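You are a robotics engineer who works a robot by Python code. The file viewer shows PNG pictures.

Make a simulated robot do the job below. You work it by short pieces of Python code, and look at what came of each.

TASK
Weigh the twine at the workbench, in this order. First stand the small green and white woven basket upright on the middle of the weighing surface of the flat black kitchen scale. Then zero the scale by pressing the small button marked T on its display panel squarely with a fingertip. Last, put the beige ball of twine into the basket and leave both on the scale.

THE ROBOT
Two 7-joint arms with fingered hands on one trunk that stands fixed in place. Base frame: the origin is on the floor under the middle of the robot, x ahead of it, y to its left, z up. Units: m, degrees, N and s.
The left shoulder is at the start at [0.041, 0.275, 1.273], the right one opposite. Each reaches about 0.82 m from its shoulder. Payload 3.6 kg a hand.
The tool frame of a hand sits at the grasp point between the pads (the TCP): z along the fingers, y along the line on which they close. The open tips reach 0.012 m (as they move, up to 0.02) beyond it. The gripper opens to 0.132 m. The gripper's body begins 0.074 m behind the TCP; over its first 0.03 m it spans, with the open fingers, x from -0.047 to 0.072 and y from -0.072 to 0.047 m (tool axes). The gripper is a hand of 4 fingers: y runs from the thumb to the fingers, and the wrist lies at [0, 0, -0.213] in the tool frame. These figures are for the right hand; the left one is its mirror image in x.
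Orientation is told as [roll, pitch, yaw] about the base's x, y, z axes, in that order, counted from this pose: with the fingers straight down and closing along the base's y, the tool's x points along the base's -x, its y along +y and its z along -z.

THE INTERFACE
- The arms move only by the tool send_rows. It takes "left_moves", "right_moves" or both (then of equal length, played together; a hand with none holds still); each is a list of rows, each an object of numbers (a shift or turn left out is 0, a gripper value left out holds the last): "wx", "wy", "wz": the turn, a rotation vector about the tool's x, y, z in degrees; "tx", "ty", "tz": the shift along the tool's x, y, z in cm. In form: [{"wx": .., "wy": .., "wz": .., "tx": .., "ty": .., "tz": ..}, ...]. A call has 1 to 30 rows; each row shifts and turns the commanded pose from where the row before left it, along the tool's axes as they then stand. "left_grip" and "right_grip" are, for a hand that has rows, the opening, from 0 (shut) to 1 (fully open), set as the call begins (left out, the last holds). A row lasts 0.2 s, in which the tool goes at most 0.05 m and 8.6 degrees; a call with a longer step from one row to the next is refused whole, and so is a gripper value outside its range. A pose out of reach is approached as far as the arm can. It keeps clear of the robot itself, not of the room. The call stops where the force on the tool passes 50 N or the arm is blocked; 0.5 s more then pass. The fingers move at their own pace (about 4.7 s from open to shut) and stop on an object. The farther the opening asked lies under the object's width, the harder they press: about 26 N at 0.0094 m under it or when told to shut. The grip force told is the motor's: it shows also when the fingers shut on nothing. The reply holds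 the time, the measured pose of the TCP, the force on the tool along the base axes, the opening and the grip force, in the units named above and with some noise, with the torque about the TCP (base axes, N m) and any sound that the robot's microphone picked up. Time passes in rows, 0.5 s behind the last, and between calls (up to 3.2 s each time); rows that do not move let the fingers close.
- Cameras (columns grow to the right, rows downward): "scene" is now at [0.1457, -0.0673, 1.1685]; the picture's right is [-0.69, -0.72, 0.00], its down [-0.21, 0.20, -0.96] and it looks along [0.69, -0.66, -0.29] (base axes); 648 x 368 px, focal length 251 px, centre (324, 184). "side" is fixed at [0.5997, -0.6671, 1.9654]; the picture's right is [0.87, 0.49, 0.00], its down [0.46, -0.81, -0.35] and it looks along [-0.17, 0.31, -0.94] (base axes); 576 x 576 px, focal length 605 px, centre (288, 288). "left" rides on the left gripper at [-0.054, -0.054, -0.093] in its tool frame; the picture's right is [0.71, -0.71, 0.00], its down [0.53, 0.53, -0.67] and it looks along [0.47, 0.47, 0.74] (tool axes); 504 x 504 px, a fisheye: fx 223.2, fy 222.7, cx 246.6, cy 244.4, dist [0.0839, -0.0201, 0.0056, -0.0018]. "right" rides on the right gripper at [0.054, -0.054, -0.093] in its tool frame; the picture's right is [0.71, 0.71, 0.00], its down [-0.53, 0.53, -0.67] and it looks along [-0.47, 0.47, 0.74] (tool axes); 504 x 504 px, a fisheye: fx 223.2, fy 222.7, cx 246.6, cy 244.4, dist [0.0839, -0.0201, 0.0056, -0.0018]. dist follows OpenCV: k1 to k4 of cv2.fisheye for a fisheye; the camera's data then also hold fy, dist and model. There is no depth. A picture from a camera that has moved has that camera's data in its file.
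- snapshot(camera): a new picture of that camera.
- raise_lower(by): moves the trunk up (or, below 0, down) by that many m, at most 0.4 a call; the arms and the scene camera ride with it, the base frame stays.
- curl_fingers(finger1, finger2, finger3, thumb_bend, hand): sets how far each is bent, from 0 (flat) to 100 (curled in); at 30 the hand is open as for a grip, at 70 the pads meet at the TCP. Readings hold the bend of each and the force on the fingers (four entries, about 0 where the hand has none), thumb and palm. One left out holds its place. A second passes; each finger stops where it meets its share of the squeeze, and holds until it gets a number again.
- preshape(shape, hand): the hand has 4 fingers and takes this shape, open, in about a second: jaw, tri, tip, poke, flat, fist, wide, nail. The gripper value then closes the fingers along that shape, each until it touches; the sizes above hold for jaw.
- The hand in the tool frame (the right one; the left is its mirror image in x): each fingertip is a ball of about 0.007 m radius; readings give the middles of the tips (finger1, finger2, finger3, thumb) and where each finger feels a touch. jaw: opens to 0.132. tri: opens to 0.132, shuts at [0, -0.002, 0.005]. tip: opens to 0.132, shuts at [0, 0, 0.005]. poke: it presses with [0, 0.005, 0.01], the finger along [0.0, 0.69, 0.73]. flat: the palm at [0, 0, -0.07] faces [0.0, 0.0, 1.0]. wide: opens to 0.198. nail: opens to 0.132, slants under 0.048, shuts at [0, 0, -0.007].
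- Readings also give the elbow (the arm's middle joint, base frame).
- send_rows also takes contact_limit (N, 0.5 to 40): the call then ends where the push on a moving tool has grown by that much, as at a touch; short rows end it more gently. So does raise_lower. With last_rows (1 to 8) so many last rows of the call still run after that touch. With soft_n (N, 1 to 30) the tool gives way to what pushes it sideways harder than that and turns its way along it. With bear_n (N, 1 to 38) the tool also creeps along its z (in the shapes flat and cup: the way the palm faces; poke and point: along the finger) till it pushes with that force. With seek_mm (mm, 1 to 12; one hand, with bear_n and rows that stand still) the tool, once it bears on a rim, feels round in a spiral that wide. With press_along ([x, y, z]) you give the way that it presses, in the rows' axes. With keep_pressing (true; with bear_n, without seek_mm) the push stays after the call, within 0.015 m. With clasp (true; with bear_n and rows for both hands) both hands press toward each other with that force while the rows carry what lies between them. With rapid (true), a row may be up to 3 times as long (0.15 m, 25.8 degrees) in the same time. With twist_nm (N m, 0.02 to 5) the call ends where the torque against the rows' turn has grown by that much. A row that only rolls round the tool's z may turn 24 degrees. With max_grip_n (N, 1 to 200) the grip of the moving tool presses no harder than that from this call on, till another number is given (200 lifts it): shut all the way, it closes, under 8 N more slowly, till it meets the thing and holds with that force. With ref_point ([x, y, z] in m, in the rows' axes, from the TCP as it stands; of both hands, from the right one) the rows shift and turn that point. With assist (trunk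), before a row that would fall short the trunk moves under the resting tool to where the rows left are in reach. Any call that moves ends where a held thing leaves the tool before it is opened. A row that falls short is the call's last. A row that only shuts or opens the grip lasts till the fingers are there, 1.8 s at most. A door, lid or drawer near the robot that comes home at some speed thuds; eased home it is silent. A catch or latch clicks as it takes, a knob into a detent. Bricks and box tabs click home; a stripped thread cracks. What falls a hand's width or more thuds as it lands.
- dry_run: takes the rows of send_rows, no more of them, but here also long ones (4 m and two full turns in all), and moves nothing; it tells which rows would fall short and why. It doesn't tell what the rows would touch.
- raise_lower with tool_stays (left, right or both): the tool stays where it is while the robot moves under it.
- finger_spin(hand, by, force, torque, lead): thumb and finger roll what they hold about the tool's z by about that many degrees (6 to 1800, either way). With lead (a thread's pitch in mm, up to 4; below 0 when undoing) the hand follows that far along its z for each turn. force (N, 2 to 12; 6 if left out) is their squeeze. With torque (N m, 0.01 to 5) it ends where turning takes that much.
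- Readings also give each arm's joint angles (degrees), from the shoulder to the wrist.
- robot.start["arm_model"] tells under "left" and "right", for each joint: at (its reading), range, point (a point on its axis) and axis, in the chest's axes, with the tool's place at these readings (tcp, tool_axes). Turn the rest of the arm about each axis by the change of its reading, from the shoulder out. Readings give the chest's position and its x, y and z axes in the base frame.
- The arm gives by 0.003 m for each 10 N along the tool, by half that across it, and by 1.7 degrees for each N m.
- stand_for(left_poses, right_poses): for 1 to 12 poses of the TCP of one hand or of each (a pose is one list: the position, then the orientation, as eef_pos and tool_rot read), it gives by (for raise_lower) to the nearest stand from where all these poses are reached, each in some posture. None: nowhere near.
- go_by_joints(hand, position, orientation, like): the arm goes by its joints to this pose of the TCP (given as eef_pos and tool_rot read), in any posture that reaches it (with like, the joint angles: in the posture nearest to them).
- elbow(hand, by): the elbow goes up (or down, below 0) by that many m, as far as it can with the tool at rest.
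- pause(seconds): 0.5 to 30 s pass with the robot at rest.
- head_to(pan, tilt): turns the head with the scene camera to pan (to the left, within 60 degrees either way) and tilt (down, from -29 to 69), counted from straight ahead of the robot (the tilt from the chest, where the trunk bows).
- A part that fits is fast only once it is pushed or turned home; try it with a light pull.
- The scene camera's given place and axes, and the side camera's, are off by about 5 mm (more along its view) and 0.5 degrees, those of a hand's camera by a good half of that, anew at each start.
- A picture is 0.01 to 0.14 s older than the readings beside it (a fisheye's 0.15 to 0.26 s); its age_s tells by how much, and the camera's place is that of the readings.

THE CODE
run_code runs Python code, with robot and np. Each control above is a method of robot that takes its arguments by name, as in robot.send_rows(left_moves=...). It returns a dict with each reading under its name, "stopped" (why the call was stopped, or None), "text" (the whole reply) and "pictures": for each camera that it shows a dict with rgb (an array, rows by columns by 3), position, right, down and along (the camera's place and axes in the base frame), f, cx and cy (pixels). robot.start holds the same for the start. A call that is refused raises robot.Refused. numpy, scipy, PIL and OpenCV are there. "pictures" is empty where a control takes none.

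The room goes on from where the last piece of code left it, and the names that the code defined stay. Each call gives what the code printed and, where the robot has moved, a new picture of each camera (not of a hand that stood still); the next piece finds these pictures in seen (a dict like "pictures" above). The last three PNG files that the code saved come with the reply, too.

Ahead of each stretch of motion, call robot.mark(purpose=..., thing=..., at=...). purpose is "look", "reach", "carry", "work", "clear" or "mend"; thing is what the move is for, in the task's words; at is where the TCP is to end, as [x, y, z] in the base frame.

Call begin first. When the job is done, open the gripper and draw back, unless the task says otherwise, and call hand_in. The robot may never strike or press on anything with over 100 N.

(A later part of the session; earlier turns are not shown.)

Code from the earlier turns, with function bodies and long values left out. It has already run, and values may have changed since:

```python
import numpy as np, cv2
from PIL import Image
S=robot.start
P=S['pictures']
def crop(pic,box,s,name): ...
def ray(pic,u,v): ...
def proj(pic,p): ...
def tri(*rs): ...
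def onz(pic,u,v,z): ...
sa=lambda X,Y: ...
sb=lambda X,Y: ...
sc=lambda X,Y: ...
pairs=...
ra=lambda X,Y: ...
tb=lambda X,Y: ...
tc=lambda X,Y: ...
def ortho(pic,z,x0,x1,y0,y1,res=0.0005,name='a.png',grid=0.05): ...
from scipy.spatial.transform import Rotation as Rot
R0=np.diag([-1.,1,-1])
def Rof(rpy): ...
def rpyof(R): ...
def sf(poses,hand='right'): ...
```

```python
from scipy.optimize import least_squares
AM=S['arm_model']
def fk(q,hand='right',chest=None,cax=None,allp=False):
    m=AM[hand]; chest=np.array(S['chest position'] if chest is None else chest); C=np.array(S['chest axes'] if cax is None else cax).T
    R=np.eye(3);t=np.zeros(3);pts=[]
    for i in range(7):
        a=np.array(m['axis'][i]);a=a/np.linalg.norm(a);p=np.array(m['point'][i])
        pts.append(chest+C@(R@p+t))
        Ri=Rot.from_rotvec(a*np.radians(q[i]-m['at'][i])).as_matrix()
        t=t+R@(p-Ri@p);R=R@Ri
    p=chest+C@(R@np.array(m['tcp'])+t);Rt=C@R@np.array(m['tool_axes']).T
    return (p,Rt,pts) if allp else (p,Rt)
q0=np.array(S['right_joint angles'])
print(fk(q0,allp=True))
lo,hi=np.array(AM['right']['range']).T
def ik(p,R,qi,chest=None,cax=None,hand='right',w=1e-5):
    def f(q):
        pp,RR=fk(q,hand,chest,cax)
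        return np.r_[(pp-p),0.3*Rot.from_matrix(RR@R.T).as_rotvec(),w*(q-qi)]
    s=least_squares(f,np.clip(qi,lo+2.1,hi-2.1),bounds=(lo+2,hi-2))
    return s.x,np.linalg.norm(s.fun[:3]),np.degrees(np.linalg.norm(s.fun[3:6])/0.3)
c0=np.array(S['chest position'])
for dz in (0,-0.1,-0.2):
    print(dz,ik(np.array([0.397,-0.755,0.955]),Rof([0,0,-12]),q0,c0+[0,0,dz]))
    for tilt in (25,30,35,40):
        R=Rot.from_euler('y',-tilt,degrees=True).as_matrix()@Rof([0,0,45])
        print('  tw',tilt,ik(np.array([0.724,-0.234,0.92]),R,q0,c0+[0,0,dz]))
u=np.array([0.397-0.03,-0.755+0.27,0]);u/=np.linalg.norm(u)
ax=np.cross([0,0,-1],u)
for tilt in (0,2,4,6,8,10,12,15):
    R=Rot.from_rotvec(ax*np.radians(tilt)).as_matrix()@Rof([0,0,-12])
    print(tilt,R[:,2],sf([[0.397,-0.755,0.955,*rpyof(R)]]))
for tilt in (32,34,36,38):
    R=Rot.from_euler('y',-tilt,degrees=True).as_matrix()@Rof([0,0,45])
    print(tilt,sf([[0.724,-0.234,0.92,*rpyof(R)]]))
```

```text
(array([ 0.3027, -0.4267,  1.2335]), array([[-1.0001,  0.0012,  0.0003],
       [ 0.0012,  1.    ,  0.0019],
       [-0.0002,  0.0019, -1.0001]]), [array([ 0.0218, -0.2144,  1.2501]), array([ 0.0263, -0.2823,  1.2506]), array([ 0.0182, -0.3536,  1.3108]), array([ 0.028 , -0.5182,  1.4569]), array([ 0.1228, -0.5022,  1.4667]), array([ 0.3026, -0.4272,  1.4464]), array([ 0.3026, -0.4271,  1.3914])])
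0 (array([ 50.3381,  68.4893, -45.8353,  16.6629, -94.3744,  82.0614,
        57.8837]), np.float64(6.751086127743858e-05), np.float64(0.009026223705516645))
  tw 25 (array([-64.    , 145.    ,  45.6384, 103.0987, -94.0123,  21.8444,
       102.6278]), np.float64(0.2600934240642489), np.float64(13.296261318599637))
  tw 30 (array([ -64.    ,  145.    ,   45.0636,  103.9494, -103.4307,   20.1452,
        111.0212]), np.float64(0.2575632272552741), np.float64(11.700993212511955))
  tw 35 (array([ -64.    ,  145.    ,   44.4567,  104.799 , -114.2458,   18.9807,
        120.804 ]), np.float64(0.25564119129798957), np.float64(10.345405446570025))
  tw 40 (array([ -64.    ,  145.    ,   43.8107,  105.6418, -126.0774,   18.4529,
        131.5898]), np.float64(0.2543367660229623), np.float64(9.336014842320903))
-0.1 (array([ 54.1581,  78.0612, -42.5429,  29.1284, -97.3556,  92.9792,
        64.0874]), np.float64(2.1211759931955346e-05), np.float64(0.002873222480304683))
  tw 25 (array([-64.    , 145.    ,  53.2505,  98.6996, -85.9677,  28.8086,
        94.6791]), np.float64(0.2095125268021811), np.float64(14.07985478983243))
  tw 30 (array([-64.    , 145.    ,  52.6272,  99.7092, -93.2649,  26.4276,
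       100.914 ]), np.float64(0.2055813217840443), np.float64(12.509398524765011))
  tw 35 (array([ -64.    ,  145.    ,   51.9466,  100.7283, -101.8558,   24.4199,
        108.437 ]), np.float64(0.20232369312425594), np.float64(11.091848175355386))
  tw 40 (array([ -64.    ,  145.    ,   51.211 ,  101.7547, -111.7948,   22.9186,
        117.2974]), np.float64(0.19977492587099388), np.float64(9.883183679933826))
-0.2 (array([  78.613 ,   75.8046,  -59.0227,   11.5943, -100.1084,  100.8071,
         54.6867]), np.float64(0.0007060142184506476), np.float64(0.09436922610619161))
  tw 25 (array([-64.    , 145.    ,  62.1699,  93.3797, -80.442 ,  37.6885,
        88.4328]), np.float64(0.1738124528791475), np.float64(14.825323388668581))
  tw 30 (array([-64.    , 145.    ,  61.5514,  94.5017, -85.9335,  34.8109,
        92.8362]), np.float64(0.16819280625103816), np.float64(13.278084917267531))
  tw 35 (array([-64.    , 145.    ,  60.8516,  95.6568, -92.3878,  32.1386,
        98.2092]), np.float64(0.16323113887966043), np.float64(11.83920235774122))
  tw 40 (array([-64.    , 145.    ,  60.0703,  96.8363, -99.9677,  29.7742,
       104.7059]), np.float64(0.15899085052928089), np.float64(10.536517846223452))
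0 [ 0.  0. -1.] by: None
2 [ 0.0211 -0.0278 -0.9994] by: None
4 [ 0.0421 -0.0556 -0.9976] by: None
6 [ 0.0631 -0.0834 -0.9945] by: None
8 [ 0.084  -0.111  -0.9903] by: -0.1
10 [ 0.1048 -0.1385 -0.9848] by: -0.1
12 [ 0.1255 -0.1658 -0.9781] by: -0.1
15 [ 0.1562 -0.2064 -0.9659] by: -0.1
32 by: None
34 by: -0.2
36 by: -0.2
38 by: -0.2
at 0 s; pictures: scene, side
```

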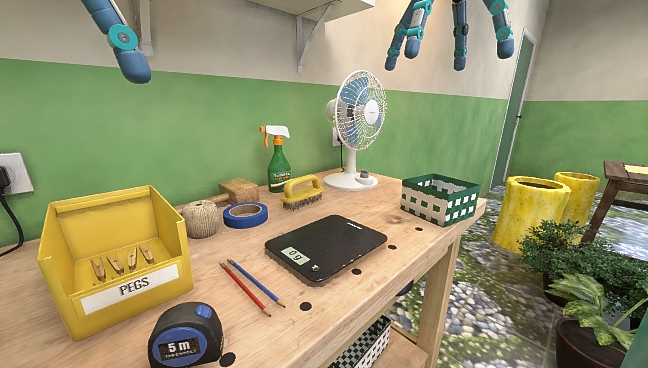

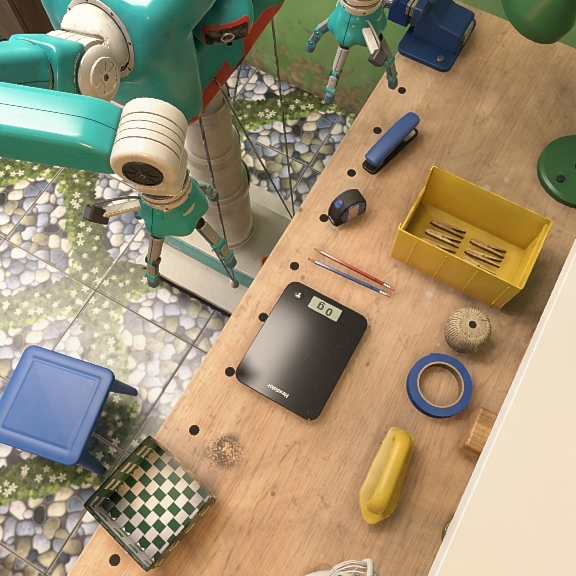

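```python
from scipy.spatial.transform import Slerp
def rows_from(p,R,poses):
    rows=[]
    for pn,Rn in poses:
        t=R.T@(np.array(pn)-p)*100; w=np.degrees(Rot.from_matrix(R.T@Rn).as_rotvec())
        rows.append(dict(wx=float(w[0]),wy=float(w[1]),wz=float(w[2]),tx=float(t[0]),ty=float(t[1]),tz=float(t[2])))
        p,R=np.array(pn),Rn
    return rows
def lin(p,R,p1,R1,step=0.03,ang=6,n=None):
    p=np.array(p);p1=np.array(p1)
    a=np.degrees(Rot.from_matrix(R.T@R1).magnitude())
    n=n or int(max(1,np.ceil(np.linalg.norm(p1-p)/step),np.ceil(a/ang)))
    sl=Slerp([0,1],Rot.from_matrix([R,R1]))
    return [(p+(p1-p)*s,sl(s).as_matrix()) for s in np.linspace(0,1,n+1)[1:]]
def bez(ctrl,R,R1,n,r0=0.,r1=1.,ease=0.6):
    ctrl=np.array(ctrl,float)
    def B(t):
        c=ctrl.copy()
        while len(c)>1: c=c[:-1]*(1-t)+c[1:]*t
        return c[0]
    ts=np.linspace(0,1,300);pts=np.array([B(t) for t in ts]);L=np.r_[0,np.cumsum(np.linalg.norm(np.diff(pts,axis=0),axis=1))]
    sl=Slerp([0,1],Rot.from_matrix([R,R1]));out=[]
    for u in np.linspace(0,1,n+1)[1:]:
        s=(1-ease)*u+ease*(3*u*u-2*u**3)
        out.append((B(np.interp(s*L[-1],L,ts)),sl(float(np.clip((u-r0)/(r1-r0),0,1))).as_matrix()))
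    return out
p0=np.array(S['right_eef_pos']);Rs=Rof(S['right_tool_rot'])
for yaw in (-12,-102,78):
    Rb=Rof([0,0,yaw])
    poses=[(np.array([0.397,-0.755,1.04]),Rb),(np.array([0.397,-0.755,0.955]),Rb)]
    print(yaw,robot.dry_run(right_moves=rows_from(p0,Rs,poses))['text'])
for tilt in (20,25,30,35,40):
    R=Rot.from_euler('y',-tilt,degrees=True).as_matrix()@Rof([0,0,-45])
    poses=[(np.array([0.48,-0.42,1.04]),Rs),(np.array([0.724,-0.234,0.92]),R)]
    print(tilt,robot.dry_run(right_moves=rows_from(p0,Rs,poses))['text'])
```

```text
-12 every row is in reach
right fingertips at the last pose, as now bent (base frame): [[0.326, -0.74, 0.951], [0.411, -0.684, 0.951], [0.467, -0.77, 0.951], [0.381, -0.826, 0.951]]
-102 every row is in reach
right fingertips at the last pose, as now bent (base frame): [[0.411, -0.684, 0.951], [0.467, -0.77, 0.951], [0.381, -0.825, 0.951], [0.325, -0.739, 0.951]]
78 every row is in reach
right fingertips at the last pose, as now bent (base frame): [[0.381, -0.825, 0.951], [0.326, -0.74, 0.951], [0.411, -0.684, 0.951], [0.468, -0.77, 0.951]]
20 right hand would fall short: row 1, 2 (row 1: joint 1, 2 at its end (1 is at the shoulder); short by 0.021 m and 0.0 degrees; the last pose is in reach with the trunk moved by -0.15 m; with assist the robot looks for a place from which the rows are in reach)
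right fingertips at the last pose, as now bent (base frame): [[0.678, -0.183, 0.9], [0.773, -0.183, 0.935], [0.773, -0.285, 0.935], [0.677, -0.285, 0.899]]
25 right hand would fall short: row 1, 2 (row 1: joint 1, 2 at its end (1 is at the shoulder); short by 0.021 m and 0.0 degrees; the last pose is in reach with the trunk moved by -0.05 m; with assist the robot looks for a place from which the rows are in reach)
right fingertips at the last pose, as now bent (base frame): [[0.68, -0.183, 0.896], [0.772, -0.183, 0.939], [0.772, -0.285, 0.939], [0.679, -0.285, 0.895]]
30 right hand would fall short: row 1, 2 (row 1: joint 1, 2 at its end (1 is at the shoulder); short by 0.021 m and 0.0 degrees; another posture of the arm reaches the last pose; with assist the robot looks for a place from which the rows are in reach)
right fingertips at the last pose, as now bent (base frame): [[0.682, -0.183, 0.892], [0.77, -0.183, 0.943], [0.77, -0.285, 0.943], [0.681, -0.285, 0.892]]
35 right hand would fall short: row 1, 2 (row 1: joint 1, 2 at its end (1 is at the shoulder); short by 0.021 m and 0.0 degrees; another posture of the arm reaches the last pose; with assist the robot looks for a place from which the rows are in reach)
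right fingertips at the last pose, as now bent (base frame): [[0.685, -0.183, 0.888], [0.768, -0.183, 0.947], [0.768, -0.285, 0.947], [0.684, -0.285, 0.888]]
40 right hand would fall short: row 1, 2 (row 1: joint 1, 2 at its end (1 is at the shoulder); short by 0.021 m and 0.0 degrees; another posture of the arm reaches the last pose; with assist the robot looks for a place from which the rows are in reach)
right fingertips at the last pose, as now bent (base frame): [[0.688, -0.183, 0.885], [0.766, -0.183, 0.951], [0.766, -0.285, 0.951], [0.687, -0.285, 0.885]]
at 0 s; pictures: scene, side
```

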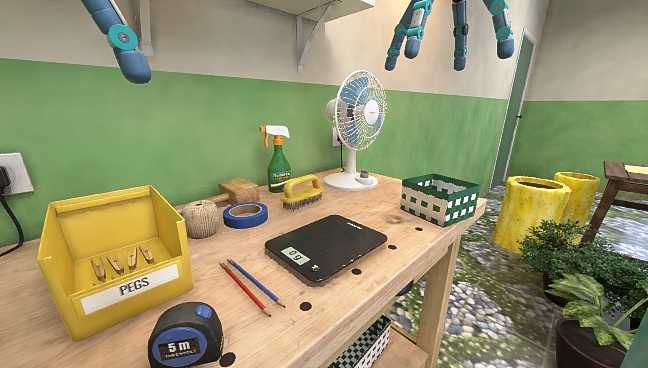

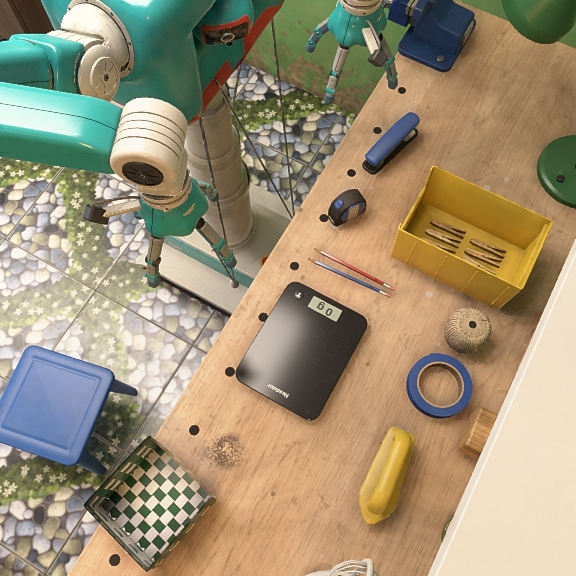

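```python
Rb=Rof([0,0,-11.8])
Rx=lambda a:Rot.from_euler('x',a,degrees=True).as_matrix()
Ry=lambda a:Rot.from_euler('y',a,degrees=True).as_matrix()
Rz=lambda a:Rot.from_euler('z',a,degrees=True).as_matrix()
base=[(np.array([0.397,-0.755,1.03]),Rb),(np.array([0.397,-0.755,0.955]),Rb),(np.array([0.40,-0.745,1.01]),Rb),(np.array([0.48,-0.42,1.01]),Rof([0,0,0])),(np.array([0.48,-0.42,0.975]),Rof([0,0,0])),(np.array([0.48,-0.42,1.03]),Rof([0,0,0]))]
print(robot.dry_run(right_moves=rows_from(p0,Rs,base))['text'])
Rp=Rx(-30)@Rof([0,0,0]);print(Rp@[0,.69,.73])
b2=base+[(np.array([0.425,-0.30,1.0]),Rp),(np.array([0.425,-0.318,0.91]),Rp)]
print(robot.dry_run(right_moves=rows_from(p0,Rs,b2))['text'])
for tilt in (10,14,17,20,25,30):
    R=Ry(-tilt)@Rof([0,0,45])
    print(tilt,robot.dry_run(right_moves=rows_from(p0,Rs,b2+[(np.array([0.724,-0.234,0.92]),R)]))['text'])
```

```text
every row is in reach
right fingertips at the last pose, as now bent (base frame): [[0.407, -0.42, 1.026], [0.479, -0.348, 1.026], [0.551, -0.42, 1.026], [0.479, -0.493, 1.026]]
[ 0.      0.2326 -0.9772]
every row is in reach
right fingertips at the last pose, as now bent (base frame): [[0.353, -0.32, 0.907], [0.425, -0.258, 0.871], [0.497, -0.32, 0.907], [0.425, -0.383, 0.943]]
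10 right hand would fall short: row 9 (row 9: the arm is stretched; short by 0.063 m and 10.0 degrees; no clear posture reaches the last pose from here; with assist the robot looks for a place from which the rows are in reach)
right fingertips at the last pose, as now bent (base frame): [[0.674, -0.285, 0.908], [0.674, -0.183, 0.908], [0.775, -0.183, 0.926], [0.775, -0.285, 0.926]]
14 right hand would fall short: row 9 (row 9: the arm is stretched; short by 0.05 m and 8.0 degrees; no clear posture reaches the last pose from here; with assist the robot looks for a place from which the rows are in reach)
right fingertips at the last pose, as now bent (base frame): [[0.676, -0.285, 0.905], [0.676, -0.183, 0.905], [0.774, -0.183, 0.93], [0.775, -0.285, 0.93]]
17 right hand would fall short: row 9 (row 9: the arm is stretched; short by 0.041 m and 7.0 degrees; no clear posture reaches the last pose from here; with assist the robot looks for a place from which the rows are in reach)
right fingertips at the last pose, as now bent (base frame): [[0.677, -0.285, 0.902], [0.677, -0.183, 0.902], [0.774, -0.183, 0.932], [0.774, -0.285, 0.932]]
20 right hand would fall short: row 9 (row 9: the arm is stretched; short by 0.03 m and 5.0 degrees; the last pose is in reach with the trunk moved by -0.15 m; with assist the robot looks for a place from which the rows are in reach)
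right fingertips at the last pose, as now bent (base frame): [[0.678, -0.285, 0.9], [0.678, -0.183, 0.9], [0.773, -0.183, 0.935], [0.774, -0.285, 0.935]]
25 right hand would fall short: row 9 (row 9: the arm is stretched; short by 0.013 m and 2.0 degrees; the last pose is in reach with the trunk moved by -0.05 m; with assist the robot looks for a place from which the rows are in reach)
right fingertips at the last pose, as now bent (base frame): [[0.68, -0.285, 0.896], [0.68, -0.183, 0.896], [0.772, -0.183, 0.939], [0.773, -0.285, 0.939]]
30 every row is in reach
right fingertips at the last pose, as now bent (base frame): [[0.682, -0.285, 0.892], [0.682, -0.183, 0.892], [0.77, -0.183, 0.943], [0.771, -0.285, 0.944]]
at 0 s; pictures: scene, side
```

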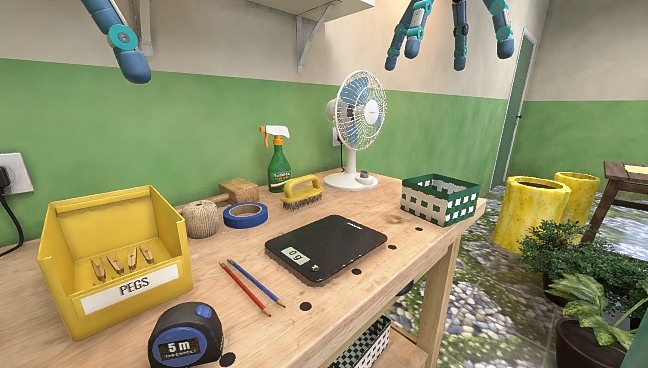

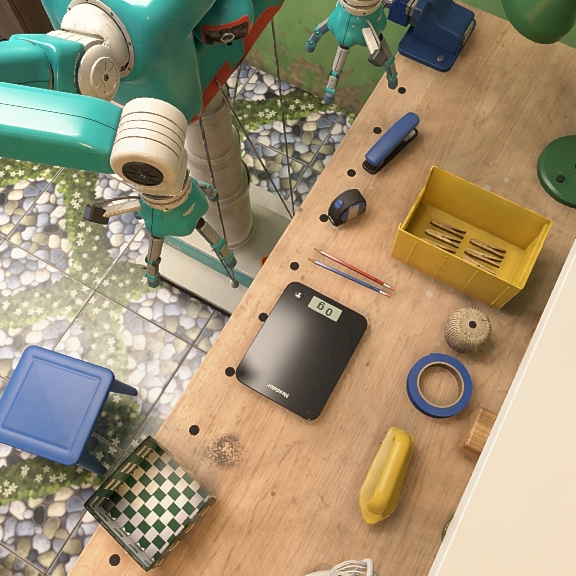

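```python
LOG=[]
def show(r,keys=('time','right_eef_pos','right_tool_rot','right_ft_force','right_moment','right_gripper_width','right_grip_force','right_bend','right_finger forces','right_fingertips','right_joint angles','right_elbow','chest position')):
    print('stopped:',r['stopped'])
    for l in r['text'].split('\n'):
        if not l.startswith('left_') and not l.startswith('chest axes') and not l.startswith('head'): print(l)
cur=[p0.copy(),Rof([0,0,0])]
def go(poses,verbose=True,**kw):
    global last
    r=robot.send_rows(right_moves=rows_from(cur[0],cur[1],poses),**kw)
    if r['stopped'] is None: cur[0],cur[1]=np.array(poses[-1][0]),poses[-1][1]
    else: cur[0],cur[1]=np.array(r['right_eef_pos']),Rof(r['right_tool_rot'])
    last=r;LOG.append(r)
    if verbose: show(r)
    return r
pre=np.array([0.396,-0.754,1.03])
poses=bez([p0,[0.35,-0.62,1.19],[0.396,-0.754,1.12],pre],cur[1],Rb,13)
print(robot.dry_run(right_moves=rows_from(*cur,poses))['text'])
robot.mark(purpose='reach',thing='green and white woven basket',at=[0.396,-0.754,0.958])
r=robot.preshape(shape='wide',hand='right');show(r)
r=go(poses,right_grip=0.88)
```

```text
every row is in reach
right fingertips at the last pose, as now bent (base frame): [[0.324, -0.739, 1.026], [0.41, -0.683, 1.026], [0.465, -0.768, 1.026], [0.38, -0.825, 1.026]]
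stopped: None
time: 0.9
right_eef_pos: [0.3035, -0.4269, 1.2309]
right_tool_rot: [0.0, 0.2, 0.0]
right_ft_force: [-1.2, 0.3, 0.5]
right_moment: [-0.02, -0.02, 0.01]
right_gripper_width: 0.193
right_grip_force: 0.0
right_shape: wide
right_bend: [0.0, 0.0, 0.0, 2.0]
right_finger forces: [0.0, 0.0, 0.1, 0.0, 0.0, 0.0]
right_fingertips: [[0.1032, 0.0003, -0.0175], [0.0002, 0.1033, -0.0168], [-0.1025, -0.0001, -0.0167], [-0.0003, -0.1046, -0.017]]
right_joint angles: [13.3, 130.7, -1.1, 116.0, -48.1, 84.1, 112.7]
right_elbow: [0.0268, -0.5194, 1.4539]
trunk travel left (down, up): [-0.524, 0.151]
chest position: [0.0027, 0.0001, 1.2488]
stopped: None
time: 4.1
right_eef_pos: [0.3804, -0.7122, 1.1127]
right_tool_rot: [0.0, 0.2, -8.6]
right_ft_force: [0.6, 0.4, 0.0]
right_moment: [0.02, 0.01, 0.02]
right_gripper_width: 0.1773
right_grip_force: 0.1
right_shape: wide
right_bend: [8.0, 8.0, 8.0, 5.0]
right_finger forces: [0.0, 0.1, 0.0, 0.1, 0.0, 0.1]
right_fingertips: [[0.0941, -0.0002, -0.0087], [0.0006, 0.0937, -0.0085], [-0.0941, -0.0006, -0.0071], [0.0002, -0.0945, -0.0094]]
right_joint angles: [-66.3, 143.2, 0.9, 43.7, -8.7, 74.3, 52.8]
right_elbow: [0.1836, -0.5075, 1.3803]
right hand out of reach, approached as far as the arm can: row 10 (row 10: joint 1 at its end (1 is at the shoulder); short by 0.023 m and 1.0 degrees)
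right joints allow a turn about the tool's z of: [120.0, -230.0]
trunk travel left (down, up): [-0.524, 0.151]
chest position: [0.003, 0.0002, 1.2485]
at 4 s; pictures: scene, right, side
```

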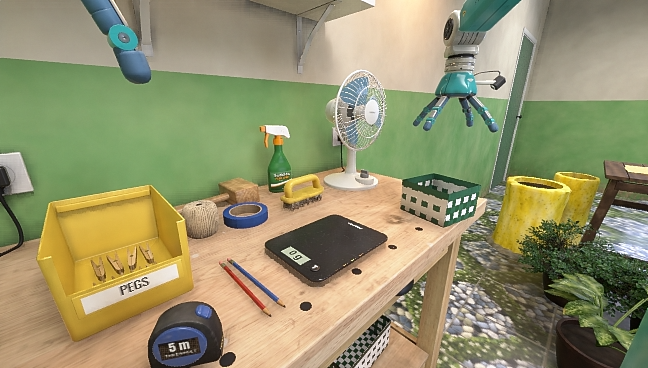

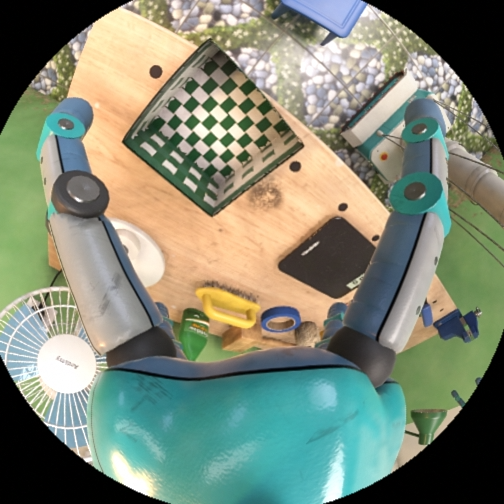

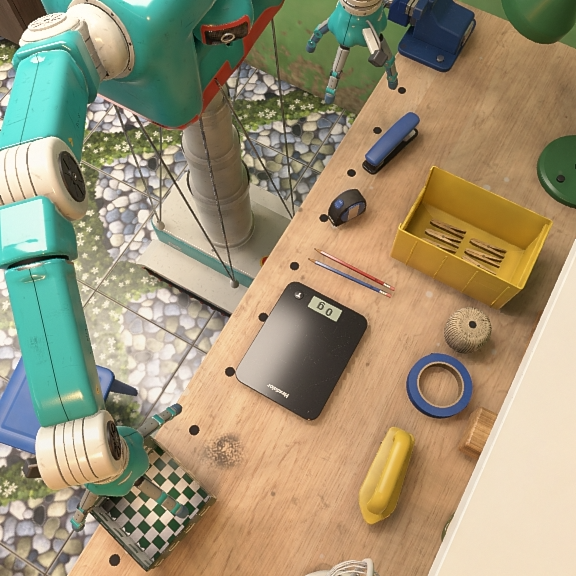

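```python
P1=dict(seen); r1=last
cur[0],cur[1]=np.array(last['right_eef_pos']),Rof(last['right_tool_rot'])
q1=np.array(last['right_joint angles'])
print(robot.dry_run(right_moves=rows_from(*cur,lin(*cur,pre,Rb)))['text'])
for z in (1.03,1.05):
  for seed in ([50,70,-45,20,-94,85,58],[80,72,-100,20,-60,85,58],[90,72,-130,20,-30,85,58],[70,72,-75,20,-80,85,58],[50,65,0,20,-130,85,58]):
    q,e,a=ik(np.array([0.396,-0.754,z]),Rb,np.array(seed,float))
    print(z,q.round(0),round(e,4))
    for s in np.linspace(0,1,6)[1:-1]:
        p,R=fk(q1+(q-q1)*s);print('    ',p,rpyof(R).round(0))
crop(P1['right'],(110,25,320,235),5,'a.png')
crop(P1['scene'],(395,60,515,235),6,'b.png')
crop(P1['side'],(50,390,230,576),5,'c.png')
```

```text
right hand would fall short: row 1, 2, 3, 4 (row 1: joint 1 at its end (1 is at the shoulder); short by 0.021 m and 1.0 degrees; another posture of the arm reaches the last pose; with assist the robot looks for a place from which the rows are in reach)
right fingertips at the last pose, as now bent (base frame): [[0.305, -0.735, 1.037], [0.416, -0.662, 1.038], [0.489, -0.774, 1.038], [0.378, -0.846, 1.04]]
1.03 [ 51.  78. -44.  30. -94.  90.  65.] 0.0
     [ 0.2986 -0.7989  1.2013] [ -5.  -7. -17.]
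     [ 0.2214 -0.8469  1.1858] [ -4.  -9. -24.]
     [ 0.2089 -0.8523  1.1092] [  1.  -6. -27.]
     [ 0.2759 -0.8178  1.0385] [  3.  -2. -22.]
1.03 [  70.   81. -100.   31.  -55.   79.   62.] 0.0
     [ 0.2795 -0.8148  1.2067] [ -5.  -9. -21.]
     [ 0.1891 -0.8614  1.1722] [ -1. -11. -32.]
     [ 0.1847 -0.854   1.0756] [  5.  -6. -34.]
     [ 0.2683 -0.8094  1.0082] [  6.  -1. -26.]
1.03 [  81.   78. -133.   30.  -31.   74.   57.] 0.0
     [ 0.2618 -0.8258  1.2052] [ -4. -11. -24.]
     [ 0.1624 -0.8686  1.1502] [  2. -11. -37.]
     [ 0.1671 -0.8487  1.038 ] [  8.  -5. -38.]
     [ 0.2635 -0.7979  0.9778] [  9.   0. -27.]
1.03 [ 60.  81. -73.  31. -73.  84.  64.] 0.0
     [ 0.2903 -0.8064  1.2044] [ -6.  -8. -19.]
     [ 0.207  -0.8538  1.1813] [ -3. -10. -28.]
     [ 0.1976 -0.8537  1.0959] [  2.  -6. -31.]
     [ 0.2719 -0.8145  1.0261] [  5.  -2. -24.]
1.03 [  45.   69.   -3.   30. -131.   99.   61.] 0.0
     [ 0.3055 -0.7927  1.201 ] [ -6.  -6. -12.]
     [ 0.2326 -0.8444  1.1925] [ -6.  -9. -18.]
     [ 0.2176 -0.8572  1.1215] [ -2.  -7. -21.]
     [ 0.2796 -0.8258  1.0483] [  1.  -3. -19.]
1.05 [ 53.  79. -45.  31. -95.  92.  65.] 0.0
     [ 0.2998 -0.7966  1.2038] [ -5.  -7. -16.]
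     [ 0.2237 -0.8434  1.1913] [ -4.  -9. -24.]
     [ 0.2118 -0.849   1.1184] [  1.  -6. -27.]
     [ 0.2783 -0.8157  1.0527] [  3.  -2. -22.]
1.05 [  73.   82. -101.   31.  -57.   81.   62.] 0.0
     [ 0.2806 -0.8128  1.2096] [ -5.  -9. -21.]
     [ 0.1912 -0.8584  1.1777] [ -1. -11. -32.]
     [ 0.1879 -0.8511  1.0844] [  5.  -6. -34.]
     [ 0.2714 -0.8075  1.0219] [  7.  -1. -26.]
1.05 [  84.   79. -134.   31.  -33.   76.   57.] 0.0
     [ 0.2626 -0.8242  1.2081] [ -4. -11. -24.]
     [ 0.1643 -0.866   1.155 ] [  2. -11. -37.]
     [ 0.1708 -0.8461  1.0457] [  9.  -5. -38.]
     [ 0.2675 -0.7961  0.9907] [ 10.   0. -27.]
1.05 [ 63.  82. -74.  31. -74.  86.  64.] 0.0
     [ 0.2916 -0.8042  1.2071] [ -5.  -8. -19.]
     [ 0.2092 -0.8506  1.1868] [ -2. -10. -28.]
     [ 0.2006 -0.8505  1.105 ] [  3.  -6. -31.]
     [ 0.2746 -0.8125  1.04  ] [  5.  -2. -24.]
1.05 [  47.   70.   -3.   30. -131.  101.   61.] 0.0
     [ 0.3066 -0.7906  1.2033] [ -6.  -6. -12.]
     [ 0.2346 -0.841   1.1977] [ -6.  -9. -18.]
     [ 0.2201 -0.8539  1.1305] [ -2.  -7. -21.]
     [ 0.2817 -0.8237  1.0623] [  1.  -3. -19.]
at 4 s; pictures: scene, side, a.png, b.png, c.png
```

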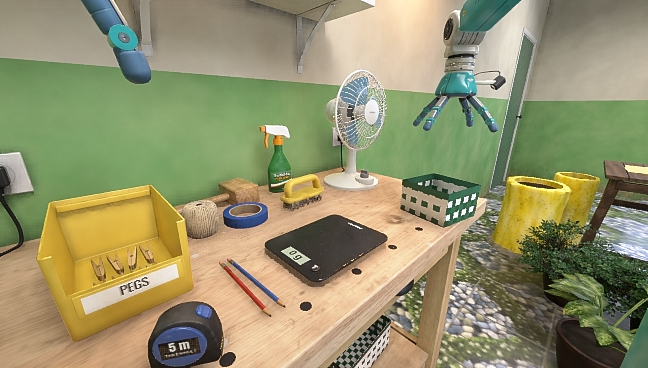

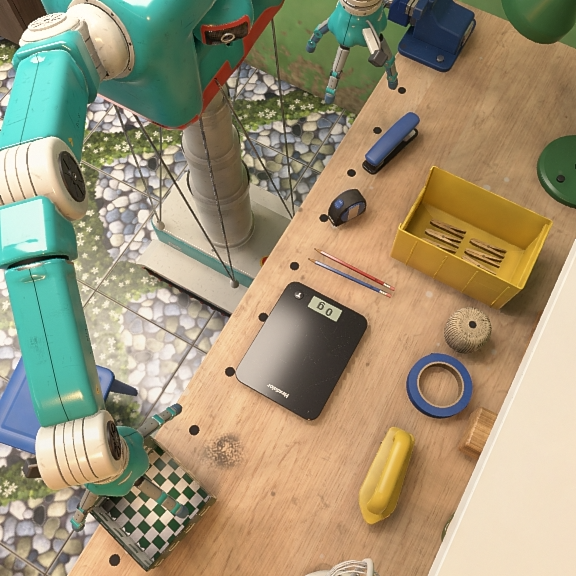

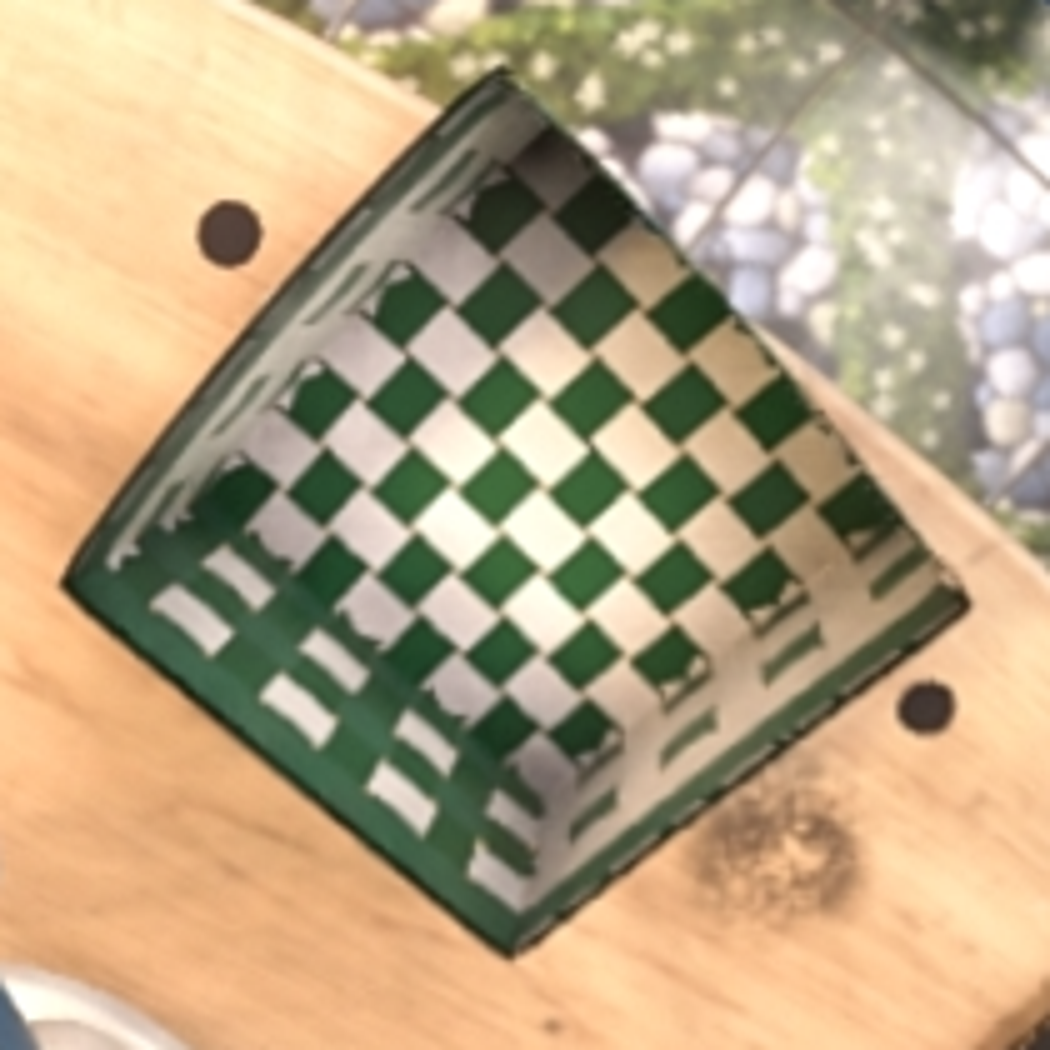

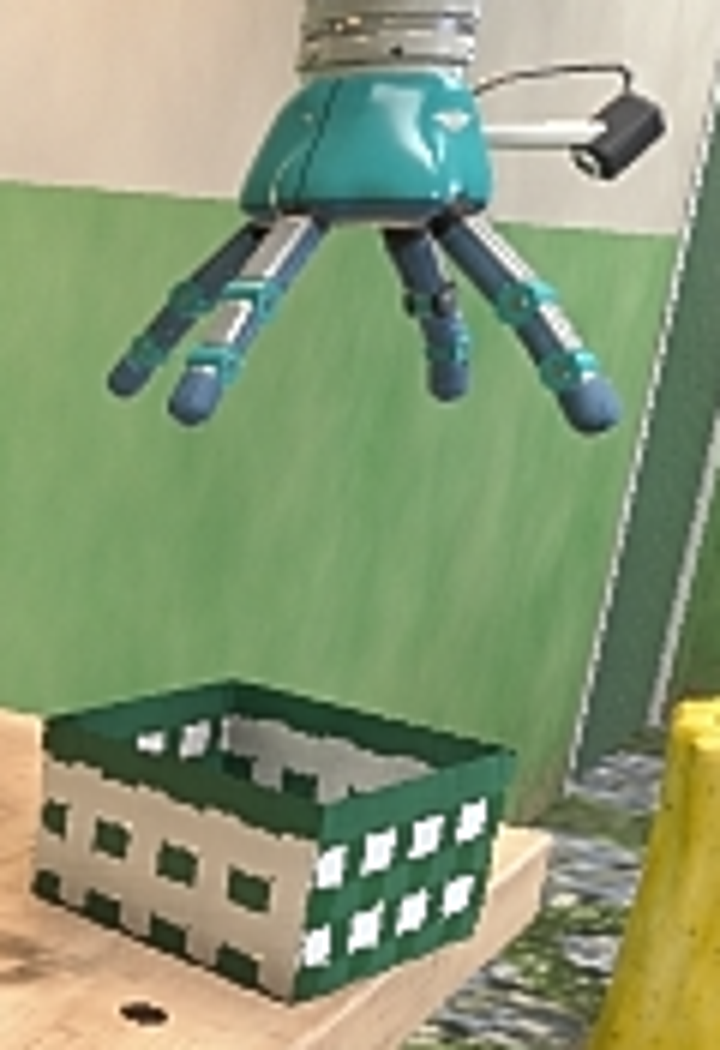

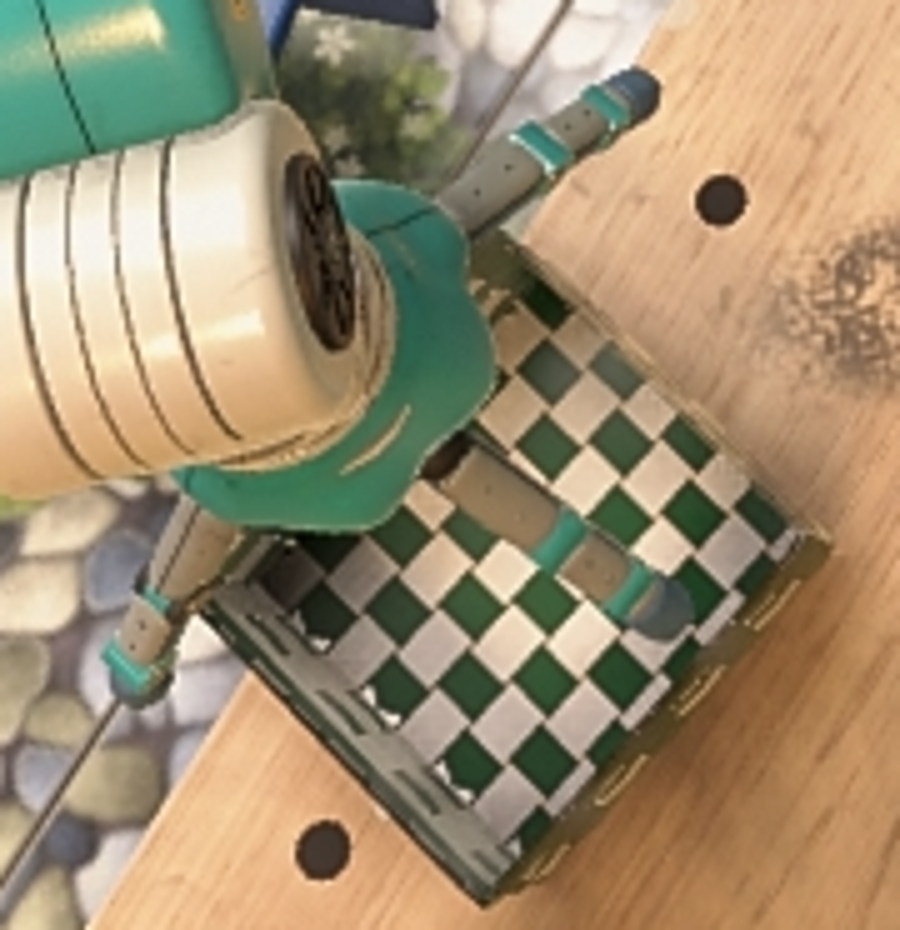

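```python
OBS=[] # (cam, pic, name or xyz, uv, sigma)
for k,(a,b) in pairs.items():
    OBS+= [('side',P['side'],k,a,0.5),('scene',P['scene'],k,b,0.5)]
for k,r in {'T':ra(677,585),'hole1':ra(765,584),'hole2':ra(648,476),'hole3':ra(511,356),'hole4':ra(366,239),'logo':ra(431,481),'b4':ra(127,324)}.items(): OBS.append(('right',P['right'],k,r,0.7))
h=lambda X,Y:(110+X/5,25+Y/5)
for k,r in {'b1':h(970,603),'b2':h(501,66),'b3':h(62,583),'b4':h(511,960),'hole4':h(926,707),'hole5':h(229,234)}.items(): OBS.append(('right',P1['right'],k,r,0.8))
OBS.append(('side',P['side'],'hole5',sc(267,839),0.5))
def tipw(r,i,hand='right'): return np.array(r[hand+'_eef_pos'])+Rof(r[hand+'_tool_rot'])@np.array(r[hand+'_fingertips'][i])
for i,(X,Y) in enumerate([(945,362),(291,366),(140,461),(625,461)]): OBS.append(('scene',P['scene'],tipw(S,i),(370+X/7,Y/7),1.0))
for i,(X,Y) in enumerate([(592,408),(191,404),(125,381),(447,381)]): OBS.append(('scene',P1['scene'],tipw(r1,i),(395+X/6,60+Y/6),0.8))
for i,(X,Y) in {2:(966,618),3:(500,735)}.items(): OBS.append(('side',P['side'],tipw(S,i),(70+X/6,160+Y/6),1.2))
for i,(X,Y) in {0:(822,680),2:(160,390),3:(308,797)}.items(): OBS.append(('side',P['side'],tipw(S,i,'left'),(290+X/8,Y/8),1.5))
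for i,(X,Y) in {1:(632,96),2:(664,611),3:(137,680)}.items(): OBS.append(('side',P1['side'],tipw(r1,i),(50+X/5,390+Y/5),1.2))
CAMS=['side','scene','right']
def corr(pic,e):
    C=np.array([pic['right'],pic['down'],pic['along']]).T
    C2=C@Rot.from_rotvec(e[3:]).as_matrix(); q=dict(pic)
    q['position']=pic['position']+C@e[:3]; q['right'],q['down'],q['along']=C2.T
    return q
def BA(verbose=True):
    global E,PT
    names=sorted({o[2] for o in OBS if isinstance(o[2],str)})
    x0=np.r_[np.zeros(18),np.concatenate([tri(*[ray(o[1],*o[3]) for o in OBS if isinstance(o[2],str) and o[2]==n])[0] for n in names])]
    sig=np.r_[[.004,.004,.007],[np.radians(.4)]*3,[.004,.004,.007],[np.radians(.4)]*3,[.002,.002,.004],[np.radians(.25)]*3]
    def f(x):
        res=[x[:18]/sig]
        for c,pic,n,uv,s in OBS:
            i=CAMS.index(c); p=x[18+3*names.index(n):][:3] if isinstance(n,str) else n
            res.append((proj(corr(pic,x[6*i:6*i+6]),p)-uv)/s)
        return np.concatenate(res)
    s=least_squares(f,x0,loss='soft_l1',x_scale=0.003)
    E={c:s.x[6*i:6*i+6] for i,c in enumerate(CAMS)}; PT={n:s.x[18+3*i:][:3] for i,n in enumerate(names)}
    if verbose:
        for c in CAMS: print(c,E[c][:3],np.degrees(E[c][3:]))
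        for n in names: print(n,PT[n])
        print('rms',np.sqrt(np.mean(s.fun[18:]**2)),np.abs(s.fun).max())
BA()
cp=lambda c,pics=None:corr((pics or seen)[c],E[c])
B=np.array([PT['b%d'%i] for i in (1,2,3,4)]);print(B.mean(0),[np.linalg.norm(B[i]-B[i-1]) for i in range(4)],[np.degrees(np.arctan2(*(B[i]-B[i-1])[[1,0]]))%90-90 for i in range(4)])
```

```text
side [-0.0003 -0.0017  0.0044] [ 0.2123  0.0023 -0.0646]
scene [ 0.0013 -0.0003  0.0001] [-0.6115 -0.1497 -0.2664]
right [-0.0001 -0.0017  0.0044] [-0.4829 -0.1469 -0.4303]
T [ 0.4228 -0.3146  0.8998]
b1 [ 0.3432 -0.6662  0.9673]
b2 [ 0.3144 -0.8043  0.9685]
b3 [ 0.4518 -0.8326  0.9692]
b4 [ 0.4786 -0.6941  0.9696]
dispA [ 0.4481 -0.3014  0.898 ]
dispB [ 0.5074 -0.3014  0.8995]
dispC [ 0.5089 -0.3261  0.8979]
dispD [ 0.4485 -0.3258  0.8982]
hole1 [ 0.3828 -0.2603  0.8807]
hole2 [ 0.3828 -0.3802  0.8798]
hole3 [ 0.3831 -0.4999  0.8799]
hole4 [ 0.3833 -0.6197  0.8803]
hole5 [ 0.3842 -0.8585  0.8851]
logo [ 0.4791 -0.4898  0.8981]
rms 0.5309500607120057 1.9316915095137968
[ 0.397  -0.7493  0.9686] [np.float64(0.13828713915805432), np.float64(0.14106104016200738), np.float64(0.14033713066646172), np.float64(0.14107892906847677)] [np.float64(-11.632798092815477), np.float64(-11.795610106676165), np.float64(-11.637937883692217), np.float64(-10.956314244098763)]
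at 4 s; pictures: none, as the robot has not moved
```

```python
Rb=Rof([0,0,-11.6]);pre=np.array([0.397,-0.749,1.04])
q,e,a=ik(pre,Rb,np.array([50,72,-35,25,-103,90,60.]));print(q,e)
print(min(fk(q1+(q-q1)*s)[0][2] for s in np.linspace(0,1,30)))
robot.mark(purpose='reach',thing='green and white woven basket',at=[0.397,-0.749,0.958])
r=robot.go_by_joints(hand='right',position=pre.tolist(),orientation=[0,0,-11.6],like=q.tolist());show(r);last=r
cur[0],cur[1]=pre.copy(),Rb
```

```text
[  47.9686   77.4159  -33.5357   33.8353 -101.5363   93.2848   66.3821] 1.513235382986342e-06
1.0345782698640005
stopped: None
time: 8.5
right_eef_pos: [0.397, -0.7507, 1.0397]
right_tool_rot: [-0.2, 0.2, -11.6]
right_ft_force: [0.6, 0.2, 0.0]
right_moment: [0.02, 0.0, 0.01]
right_gripper_width: 0.1773
right_grip_force: 0.0
right_shape: wide
right_bend: [8.0, 8.0, 8.0, 5.0]
right_finger forces: [0.1, 0.0, 0.0, 0.1, 0.0, 0.0]
right_fingertips: [[0.0941, -0.0002, -0.0087], [0.0006, 0.0937, -0.0085], [-0.0941, -0.0006, -0.0071], [0.0002, -0.0945, -0.0094]]
right_joint angles: [48.7, 78.1, -35.9, 34.2, -99.8, 93.1, 66.6]
right_elbow: [0.1766, -0.5583, 1.2418]
trunk travel left (down, up): [-0.524, 0.151]
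chest position: [0.0032, 0.0002, 1.2488]
at 8 s; pictures: scene, right, side
```

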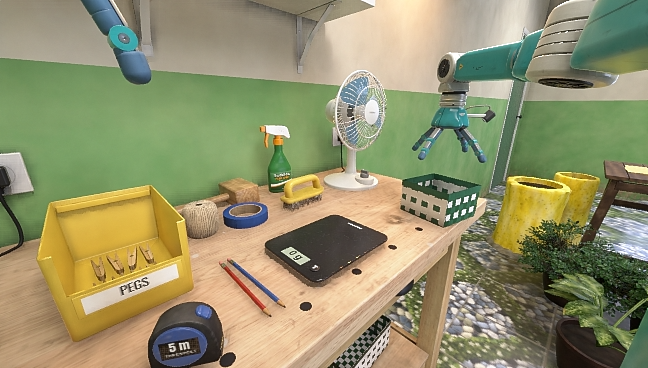

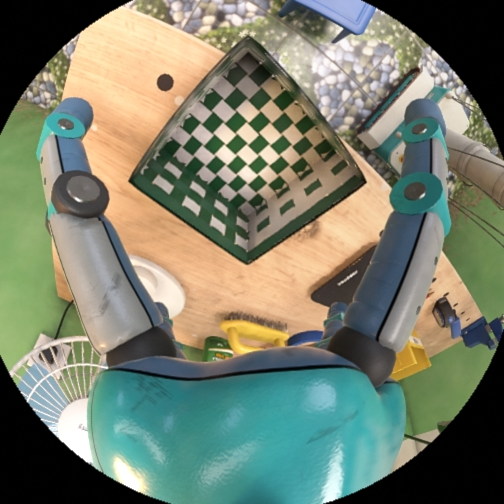

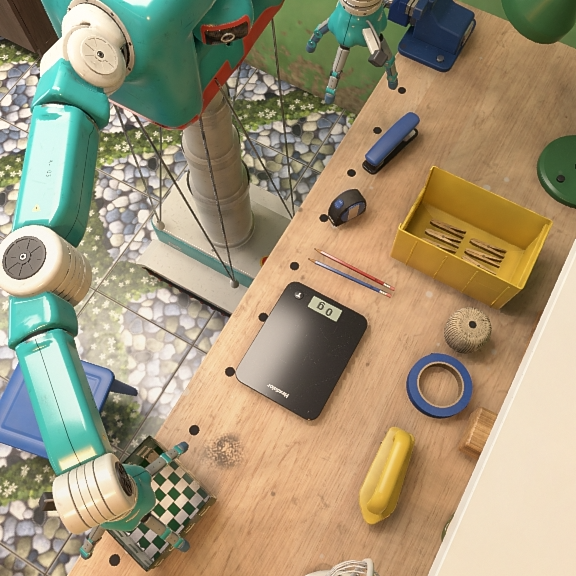

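```python
P2=dict(seen);r2=last
def overlay(pic,pts,box,s,name):
    im=np.array(Image.fromarray(pic['rgb']).crop(box).resize(((box[2]-box[0])*s,(box[3]-box[1])*s),Image.BICUBIC))
    for p in pts:
        u=(proj(pic,p)-box[:2])*s; cv2.circle(im,(int(round(u[0])),int(round(u[1]))),4,(255,0,0),1)
    Image.fromarray(im).save(name)
overlay(cp('right'),list(PT.values()),(120,25,380,275),4,'a.png')
```

```text
at 8 s; pictures: a.png
```

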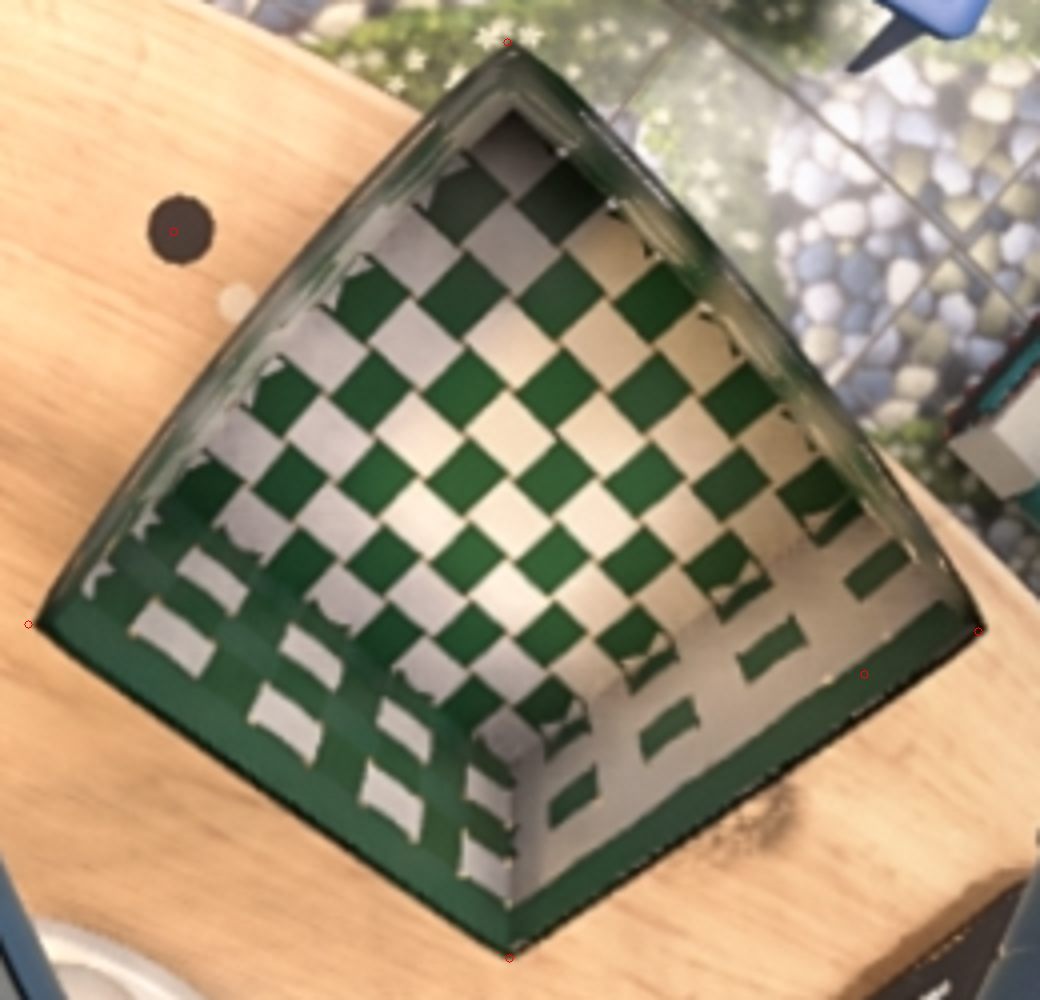

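```python
h=lambda X,Y:(120+X/4,25+Y/4)
for k,r in {'b1':h(986,629),'b2':h(510,43),'b3':h(35,624),'b4':h(511,958),'hole5':h(181,230)}.items(): OBS.append(('right',P2['right'],k,r,1.0))
BA(False);print(np.mean([PT['b%d'%i] for i in (1,2,3,4)],0))
g=np.array([0.397,-0.749,0.960])
poses=bez([cur[0],g],Rb,Rb,6)
print(robot.dry_run(right_moves=rows_from(*cur,poses))['text'])
r=go(poses,right_grip=0.82)
if r['stopped'] is None and np.linalg.norm(np.array(r['right_eef_pos'])-g)<0.005:
    r=go([(g,Rb)]*6,right_grip=0.55,max_grip_n=12)
```

```text
[ 0.3969 -0.749   0.9687]
every row is in reach
right fingertips at the last pose, as now bent (base frame): [[0.305, -0.73, 0.968], [0.416, -0.657, 0.968], [0.489, -0.768, 0.968], [0.378, -0.841, 0.97]]
stopped: None
time: 10.1
right_eef_pos: [0.3962, -0.7494, 0.9602]
right_tool_rot: [-0.2, 0.2, -11.6]
right_ft_force: [0.1, 0.1, -0.2]
right_moment: [0.0, -0.01, 0.01]
right_gripper_width: 0.1618
right_grip_force: 0.0
right_shape: wide
right_bend: [16.0, 16.0, 15.0, 9.0]
right_finger forces: [0.0, 0.0, 0.1, 0.0, 0.0, 0.0]
right_fingertips: [[0.088, -0.0007, -0.0045], [-0.0001, 0.088, -0.0038], [-0.0878, 0.0001, -0.0047], [0.0004, -0.0874, -0.0053]]
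right_joint angles: [44.0, 71.8, -36.7, 28.4, -99.1, 84.5, 63.9]
right_elbow: [0.1867, -0.55, 1.2075]
right joints allow a turn about the tool's z of: [110.0, -230.0]
trunk travel left (down, up): [-0.524, 0.151]
chest position: [0.0028, 0.0001, 1.2488]
stopped: None
time: 12.1
right_eef_pos: [0.3964, -0.7491, 0.9607]
right_tool_rot: [-0.2, 0.2, -11.6]
right_ft_force: [-0.4, 0.0, 1.8]
right_mean force: [-0.03, -0.11, 1.29]
right_moment: [-0.01, 0.02, 0.01]
right_gripper_width: 0.1452
right_grip_force: 12.4
right_shape: wide
right_bend: [26.0, 27.0, 26.0, 22.0]
right_finger forces: [12.5, 11.5, 12.5, 0.1, 10.2, 0.0]
right_fingertips: [[0.0767, 0.0005, 0.0022], [-0.0004, 0.0755, 0.0016], [-0.0777, -0.0001, 0.0024], [0.0008, -0.0778, 0.0014]]
right_touch: [[0.0718, 0.0001, -0.0065], [-0.0008, 0.0708, -0.0065], [-0.0712, -0.0007, -0.0072], [-0.0002, -0.0723, -0.0073]]
right_joint angles: [44.1, 71.9, -36.7, 28.5, -99.1, 84.6, 63.9]
right_elbow: [0.1867, -0.55, 1.2075]
right joints allow a turn about the tool's z of: [110.0, -230.0]
trunk travel left (down, up): [-0.524, 0.151]
chest position: [0.0028, 0.0003, 1.2488]
at 12 s; pictures: scene, right, side
```

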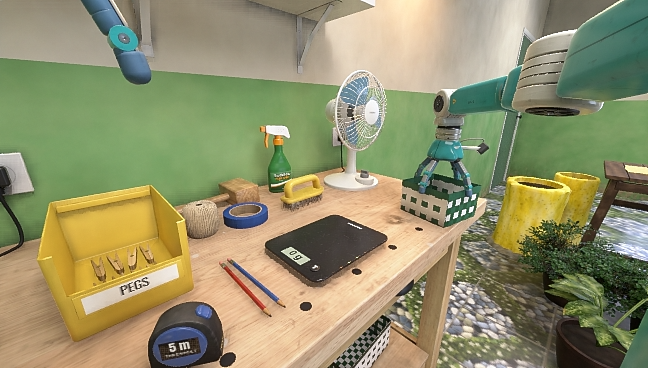

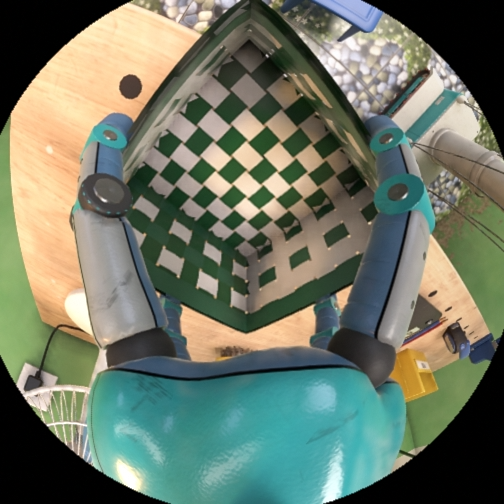

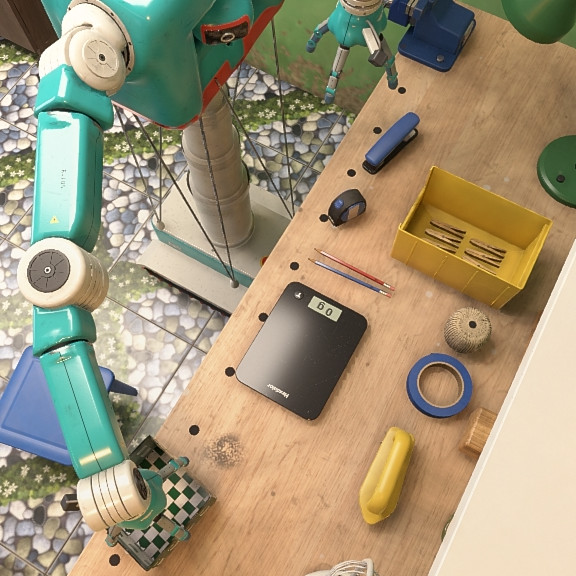

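```python
sd=corr(P['side'],E['side'])
ortho(sd,0.898,0.37,0.59,-0.54,-0.27,0.0003,'a.png',0.05)
for (x,y) in ((0.398,-0.40),(0.5665,-0.40),(0.48,-0.297),(0.48,-0.5155)):
    print(onz(sd,*proj(P['side'],[x,y,0.9]),0.898))
print(PT['T'])
ortho(corr(P['right'],E['right']),0.898,0.37,0.59,-0.54,-0.27,0.0003,'b.png',0.05)
```

```text
[ 0.3943 -0.3939  0.898 ]
[ 0.5627 -0.3938  0.898 ]
[ 0.4761 -0.2908  0.898 ]
[ 0.4765 -0.5093  0.898 ]
[ 0.4227 -0.3145  0.9001]
at 12 s; pictures: a.png, b.png
```

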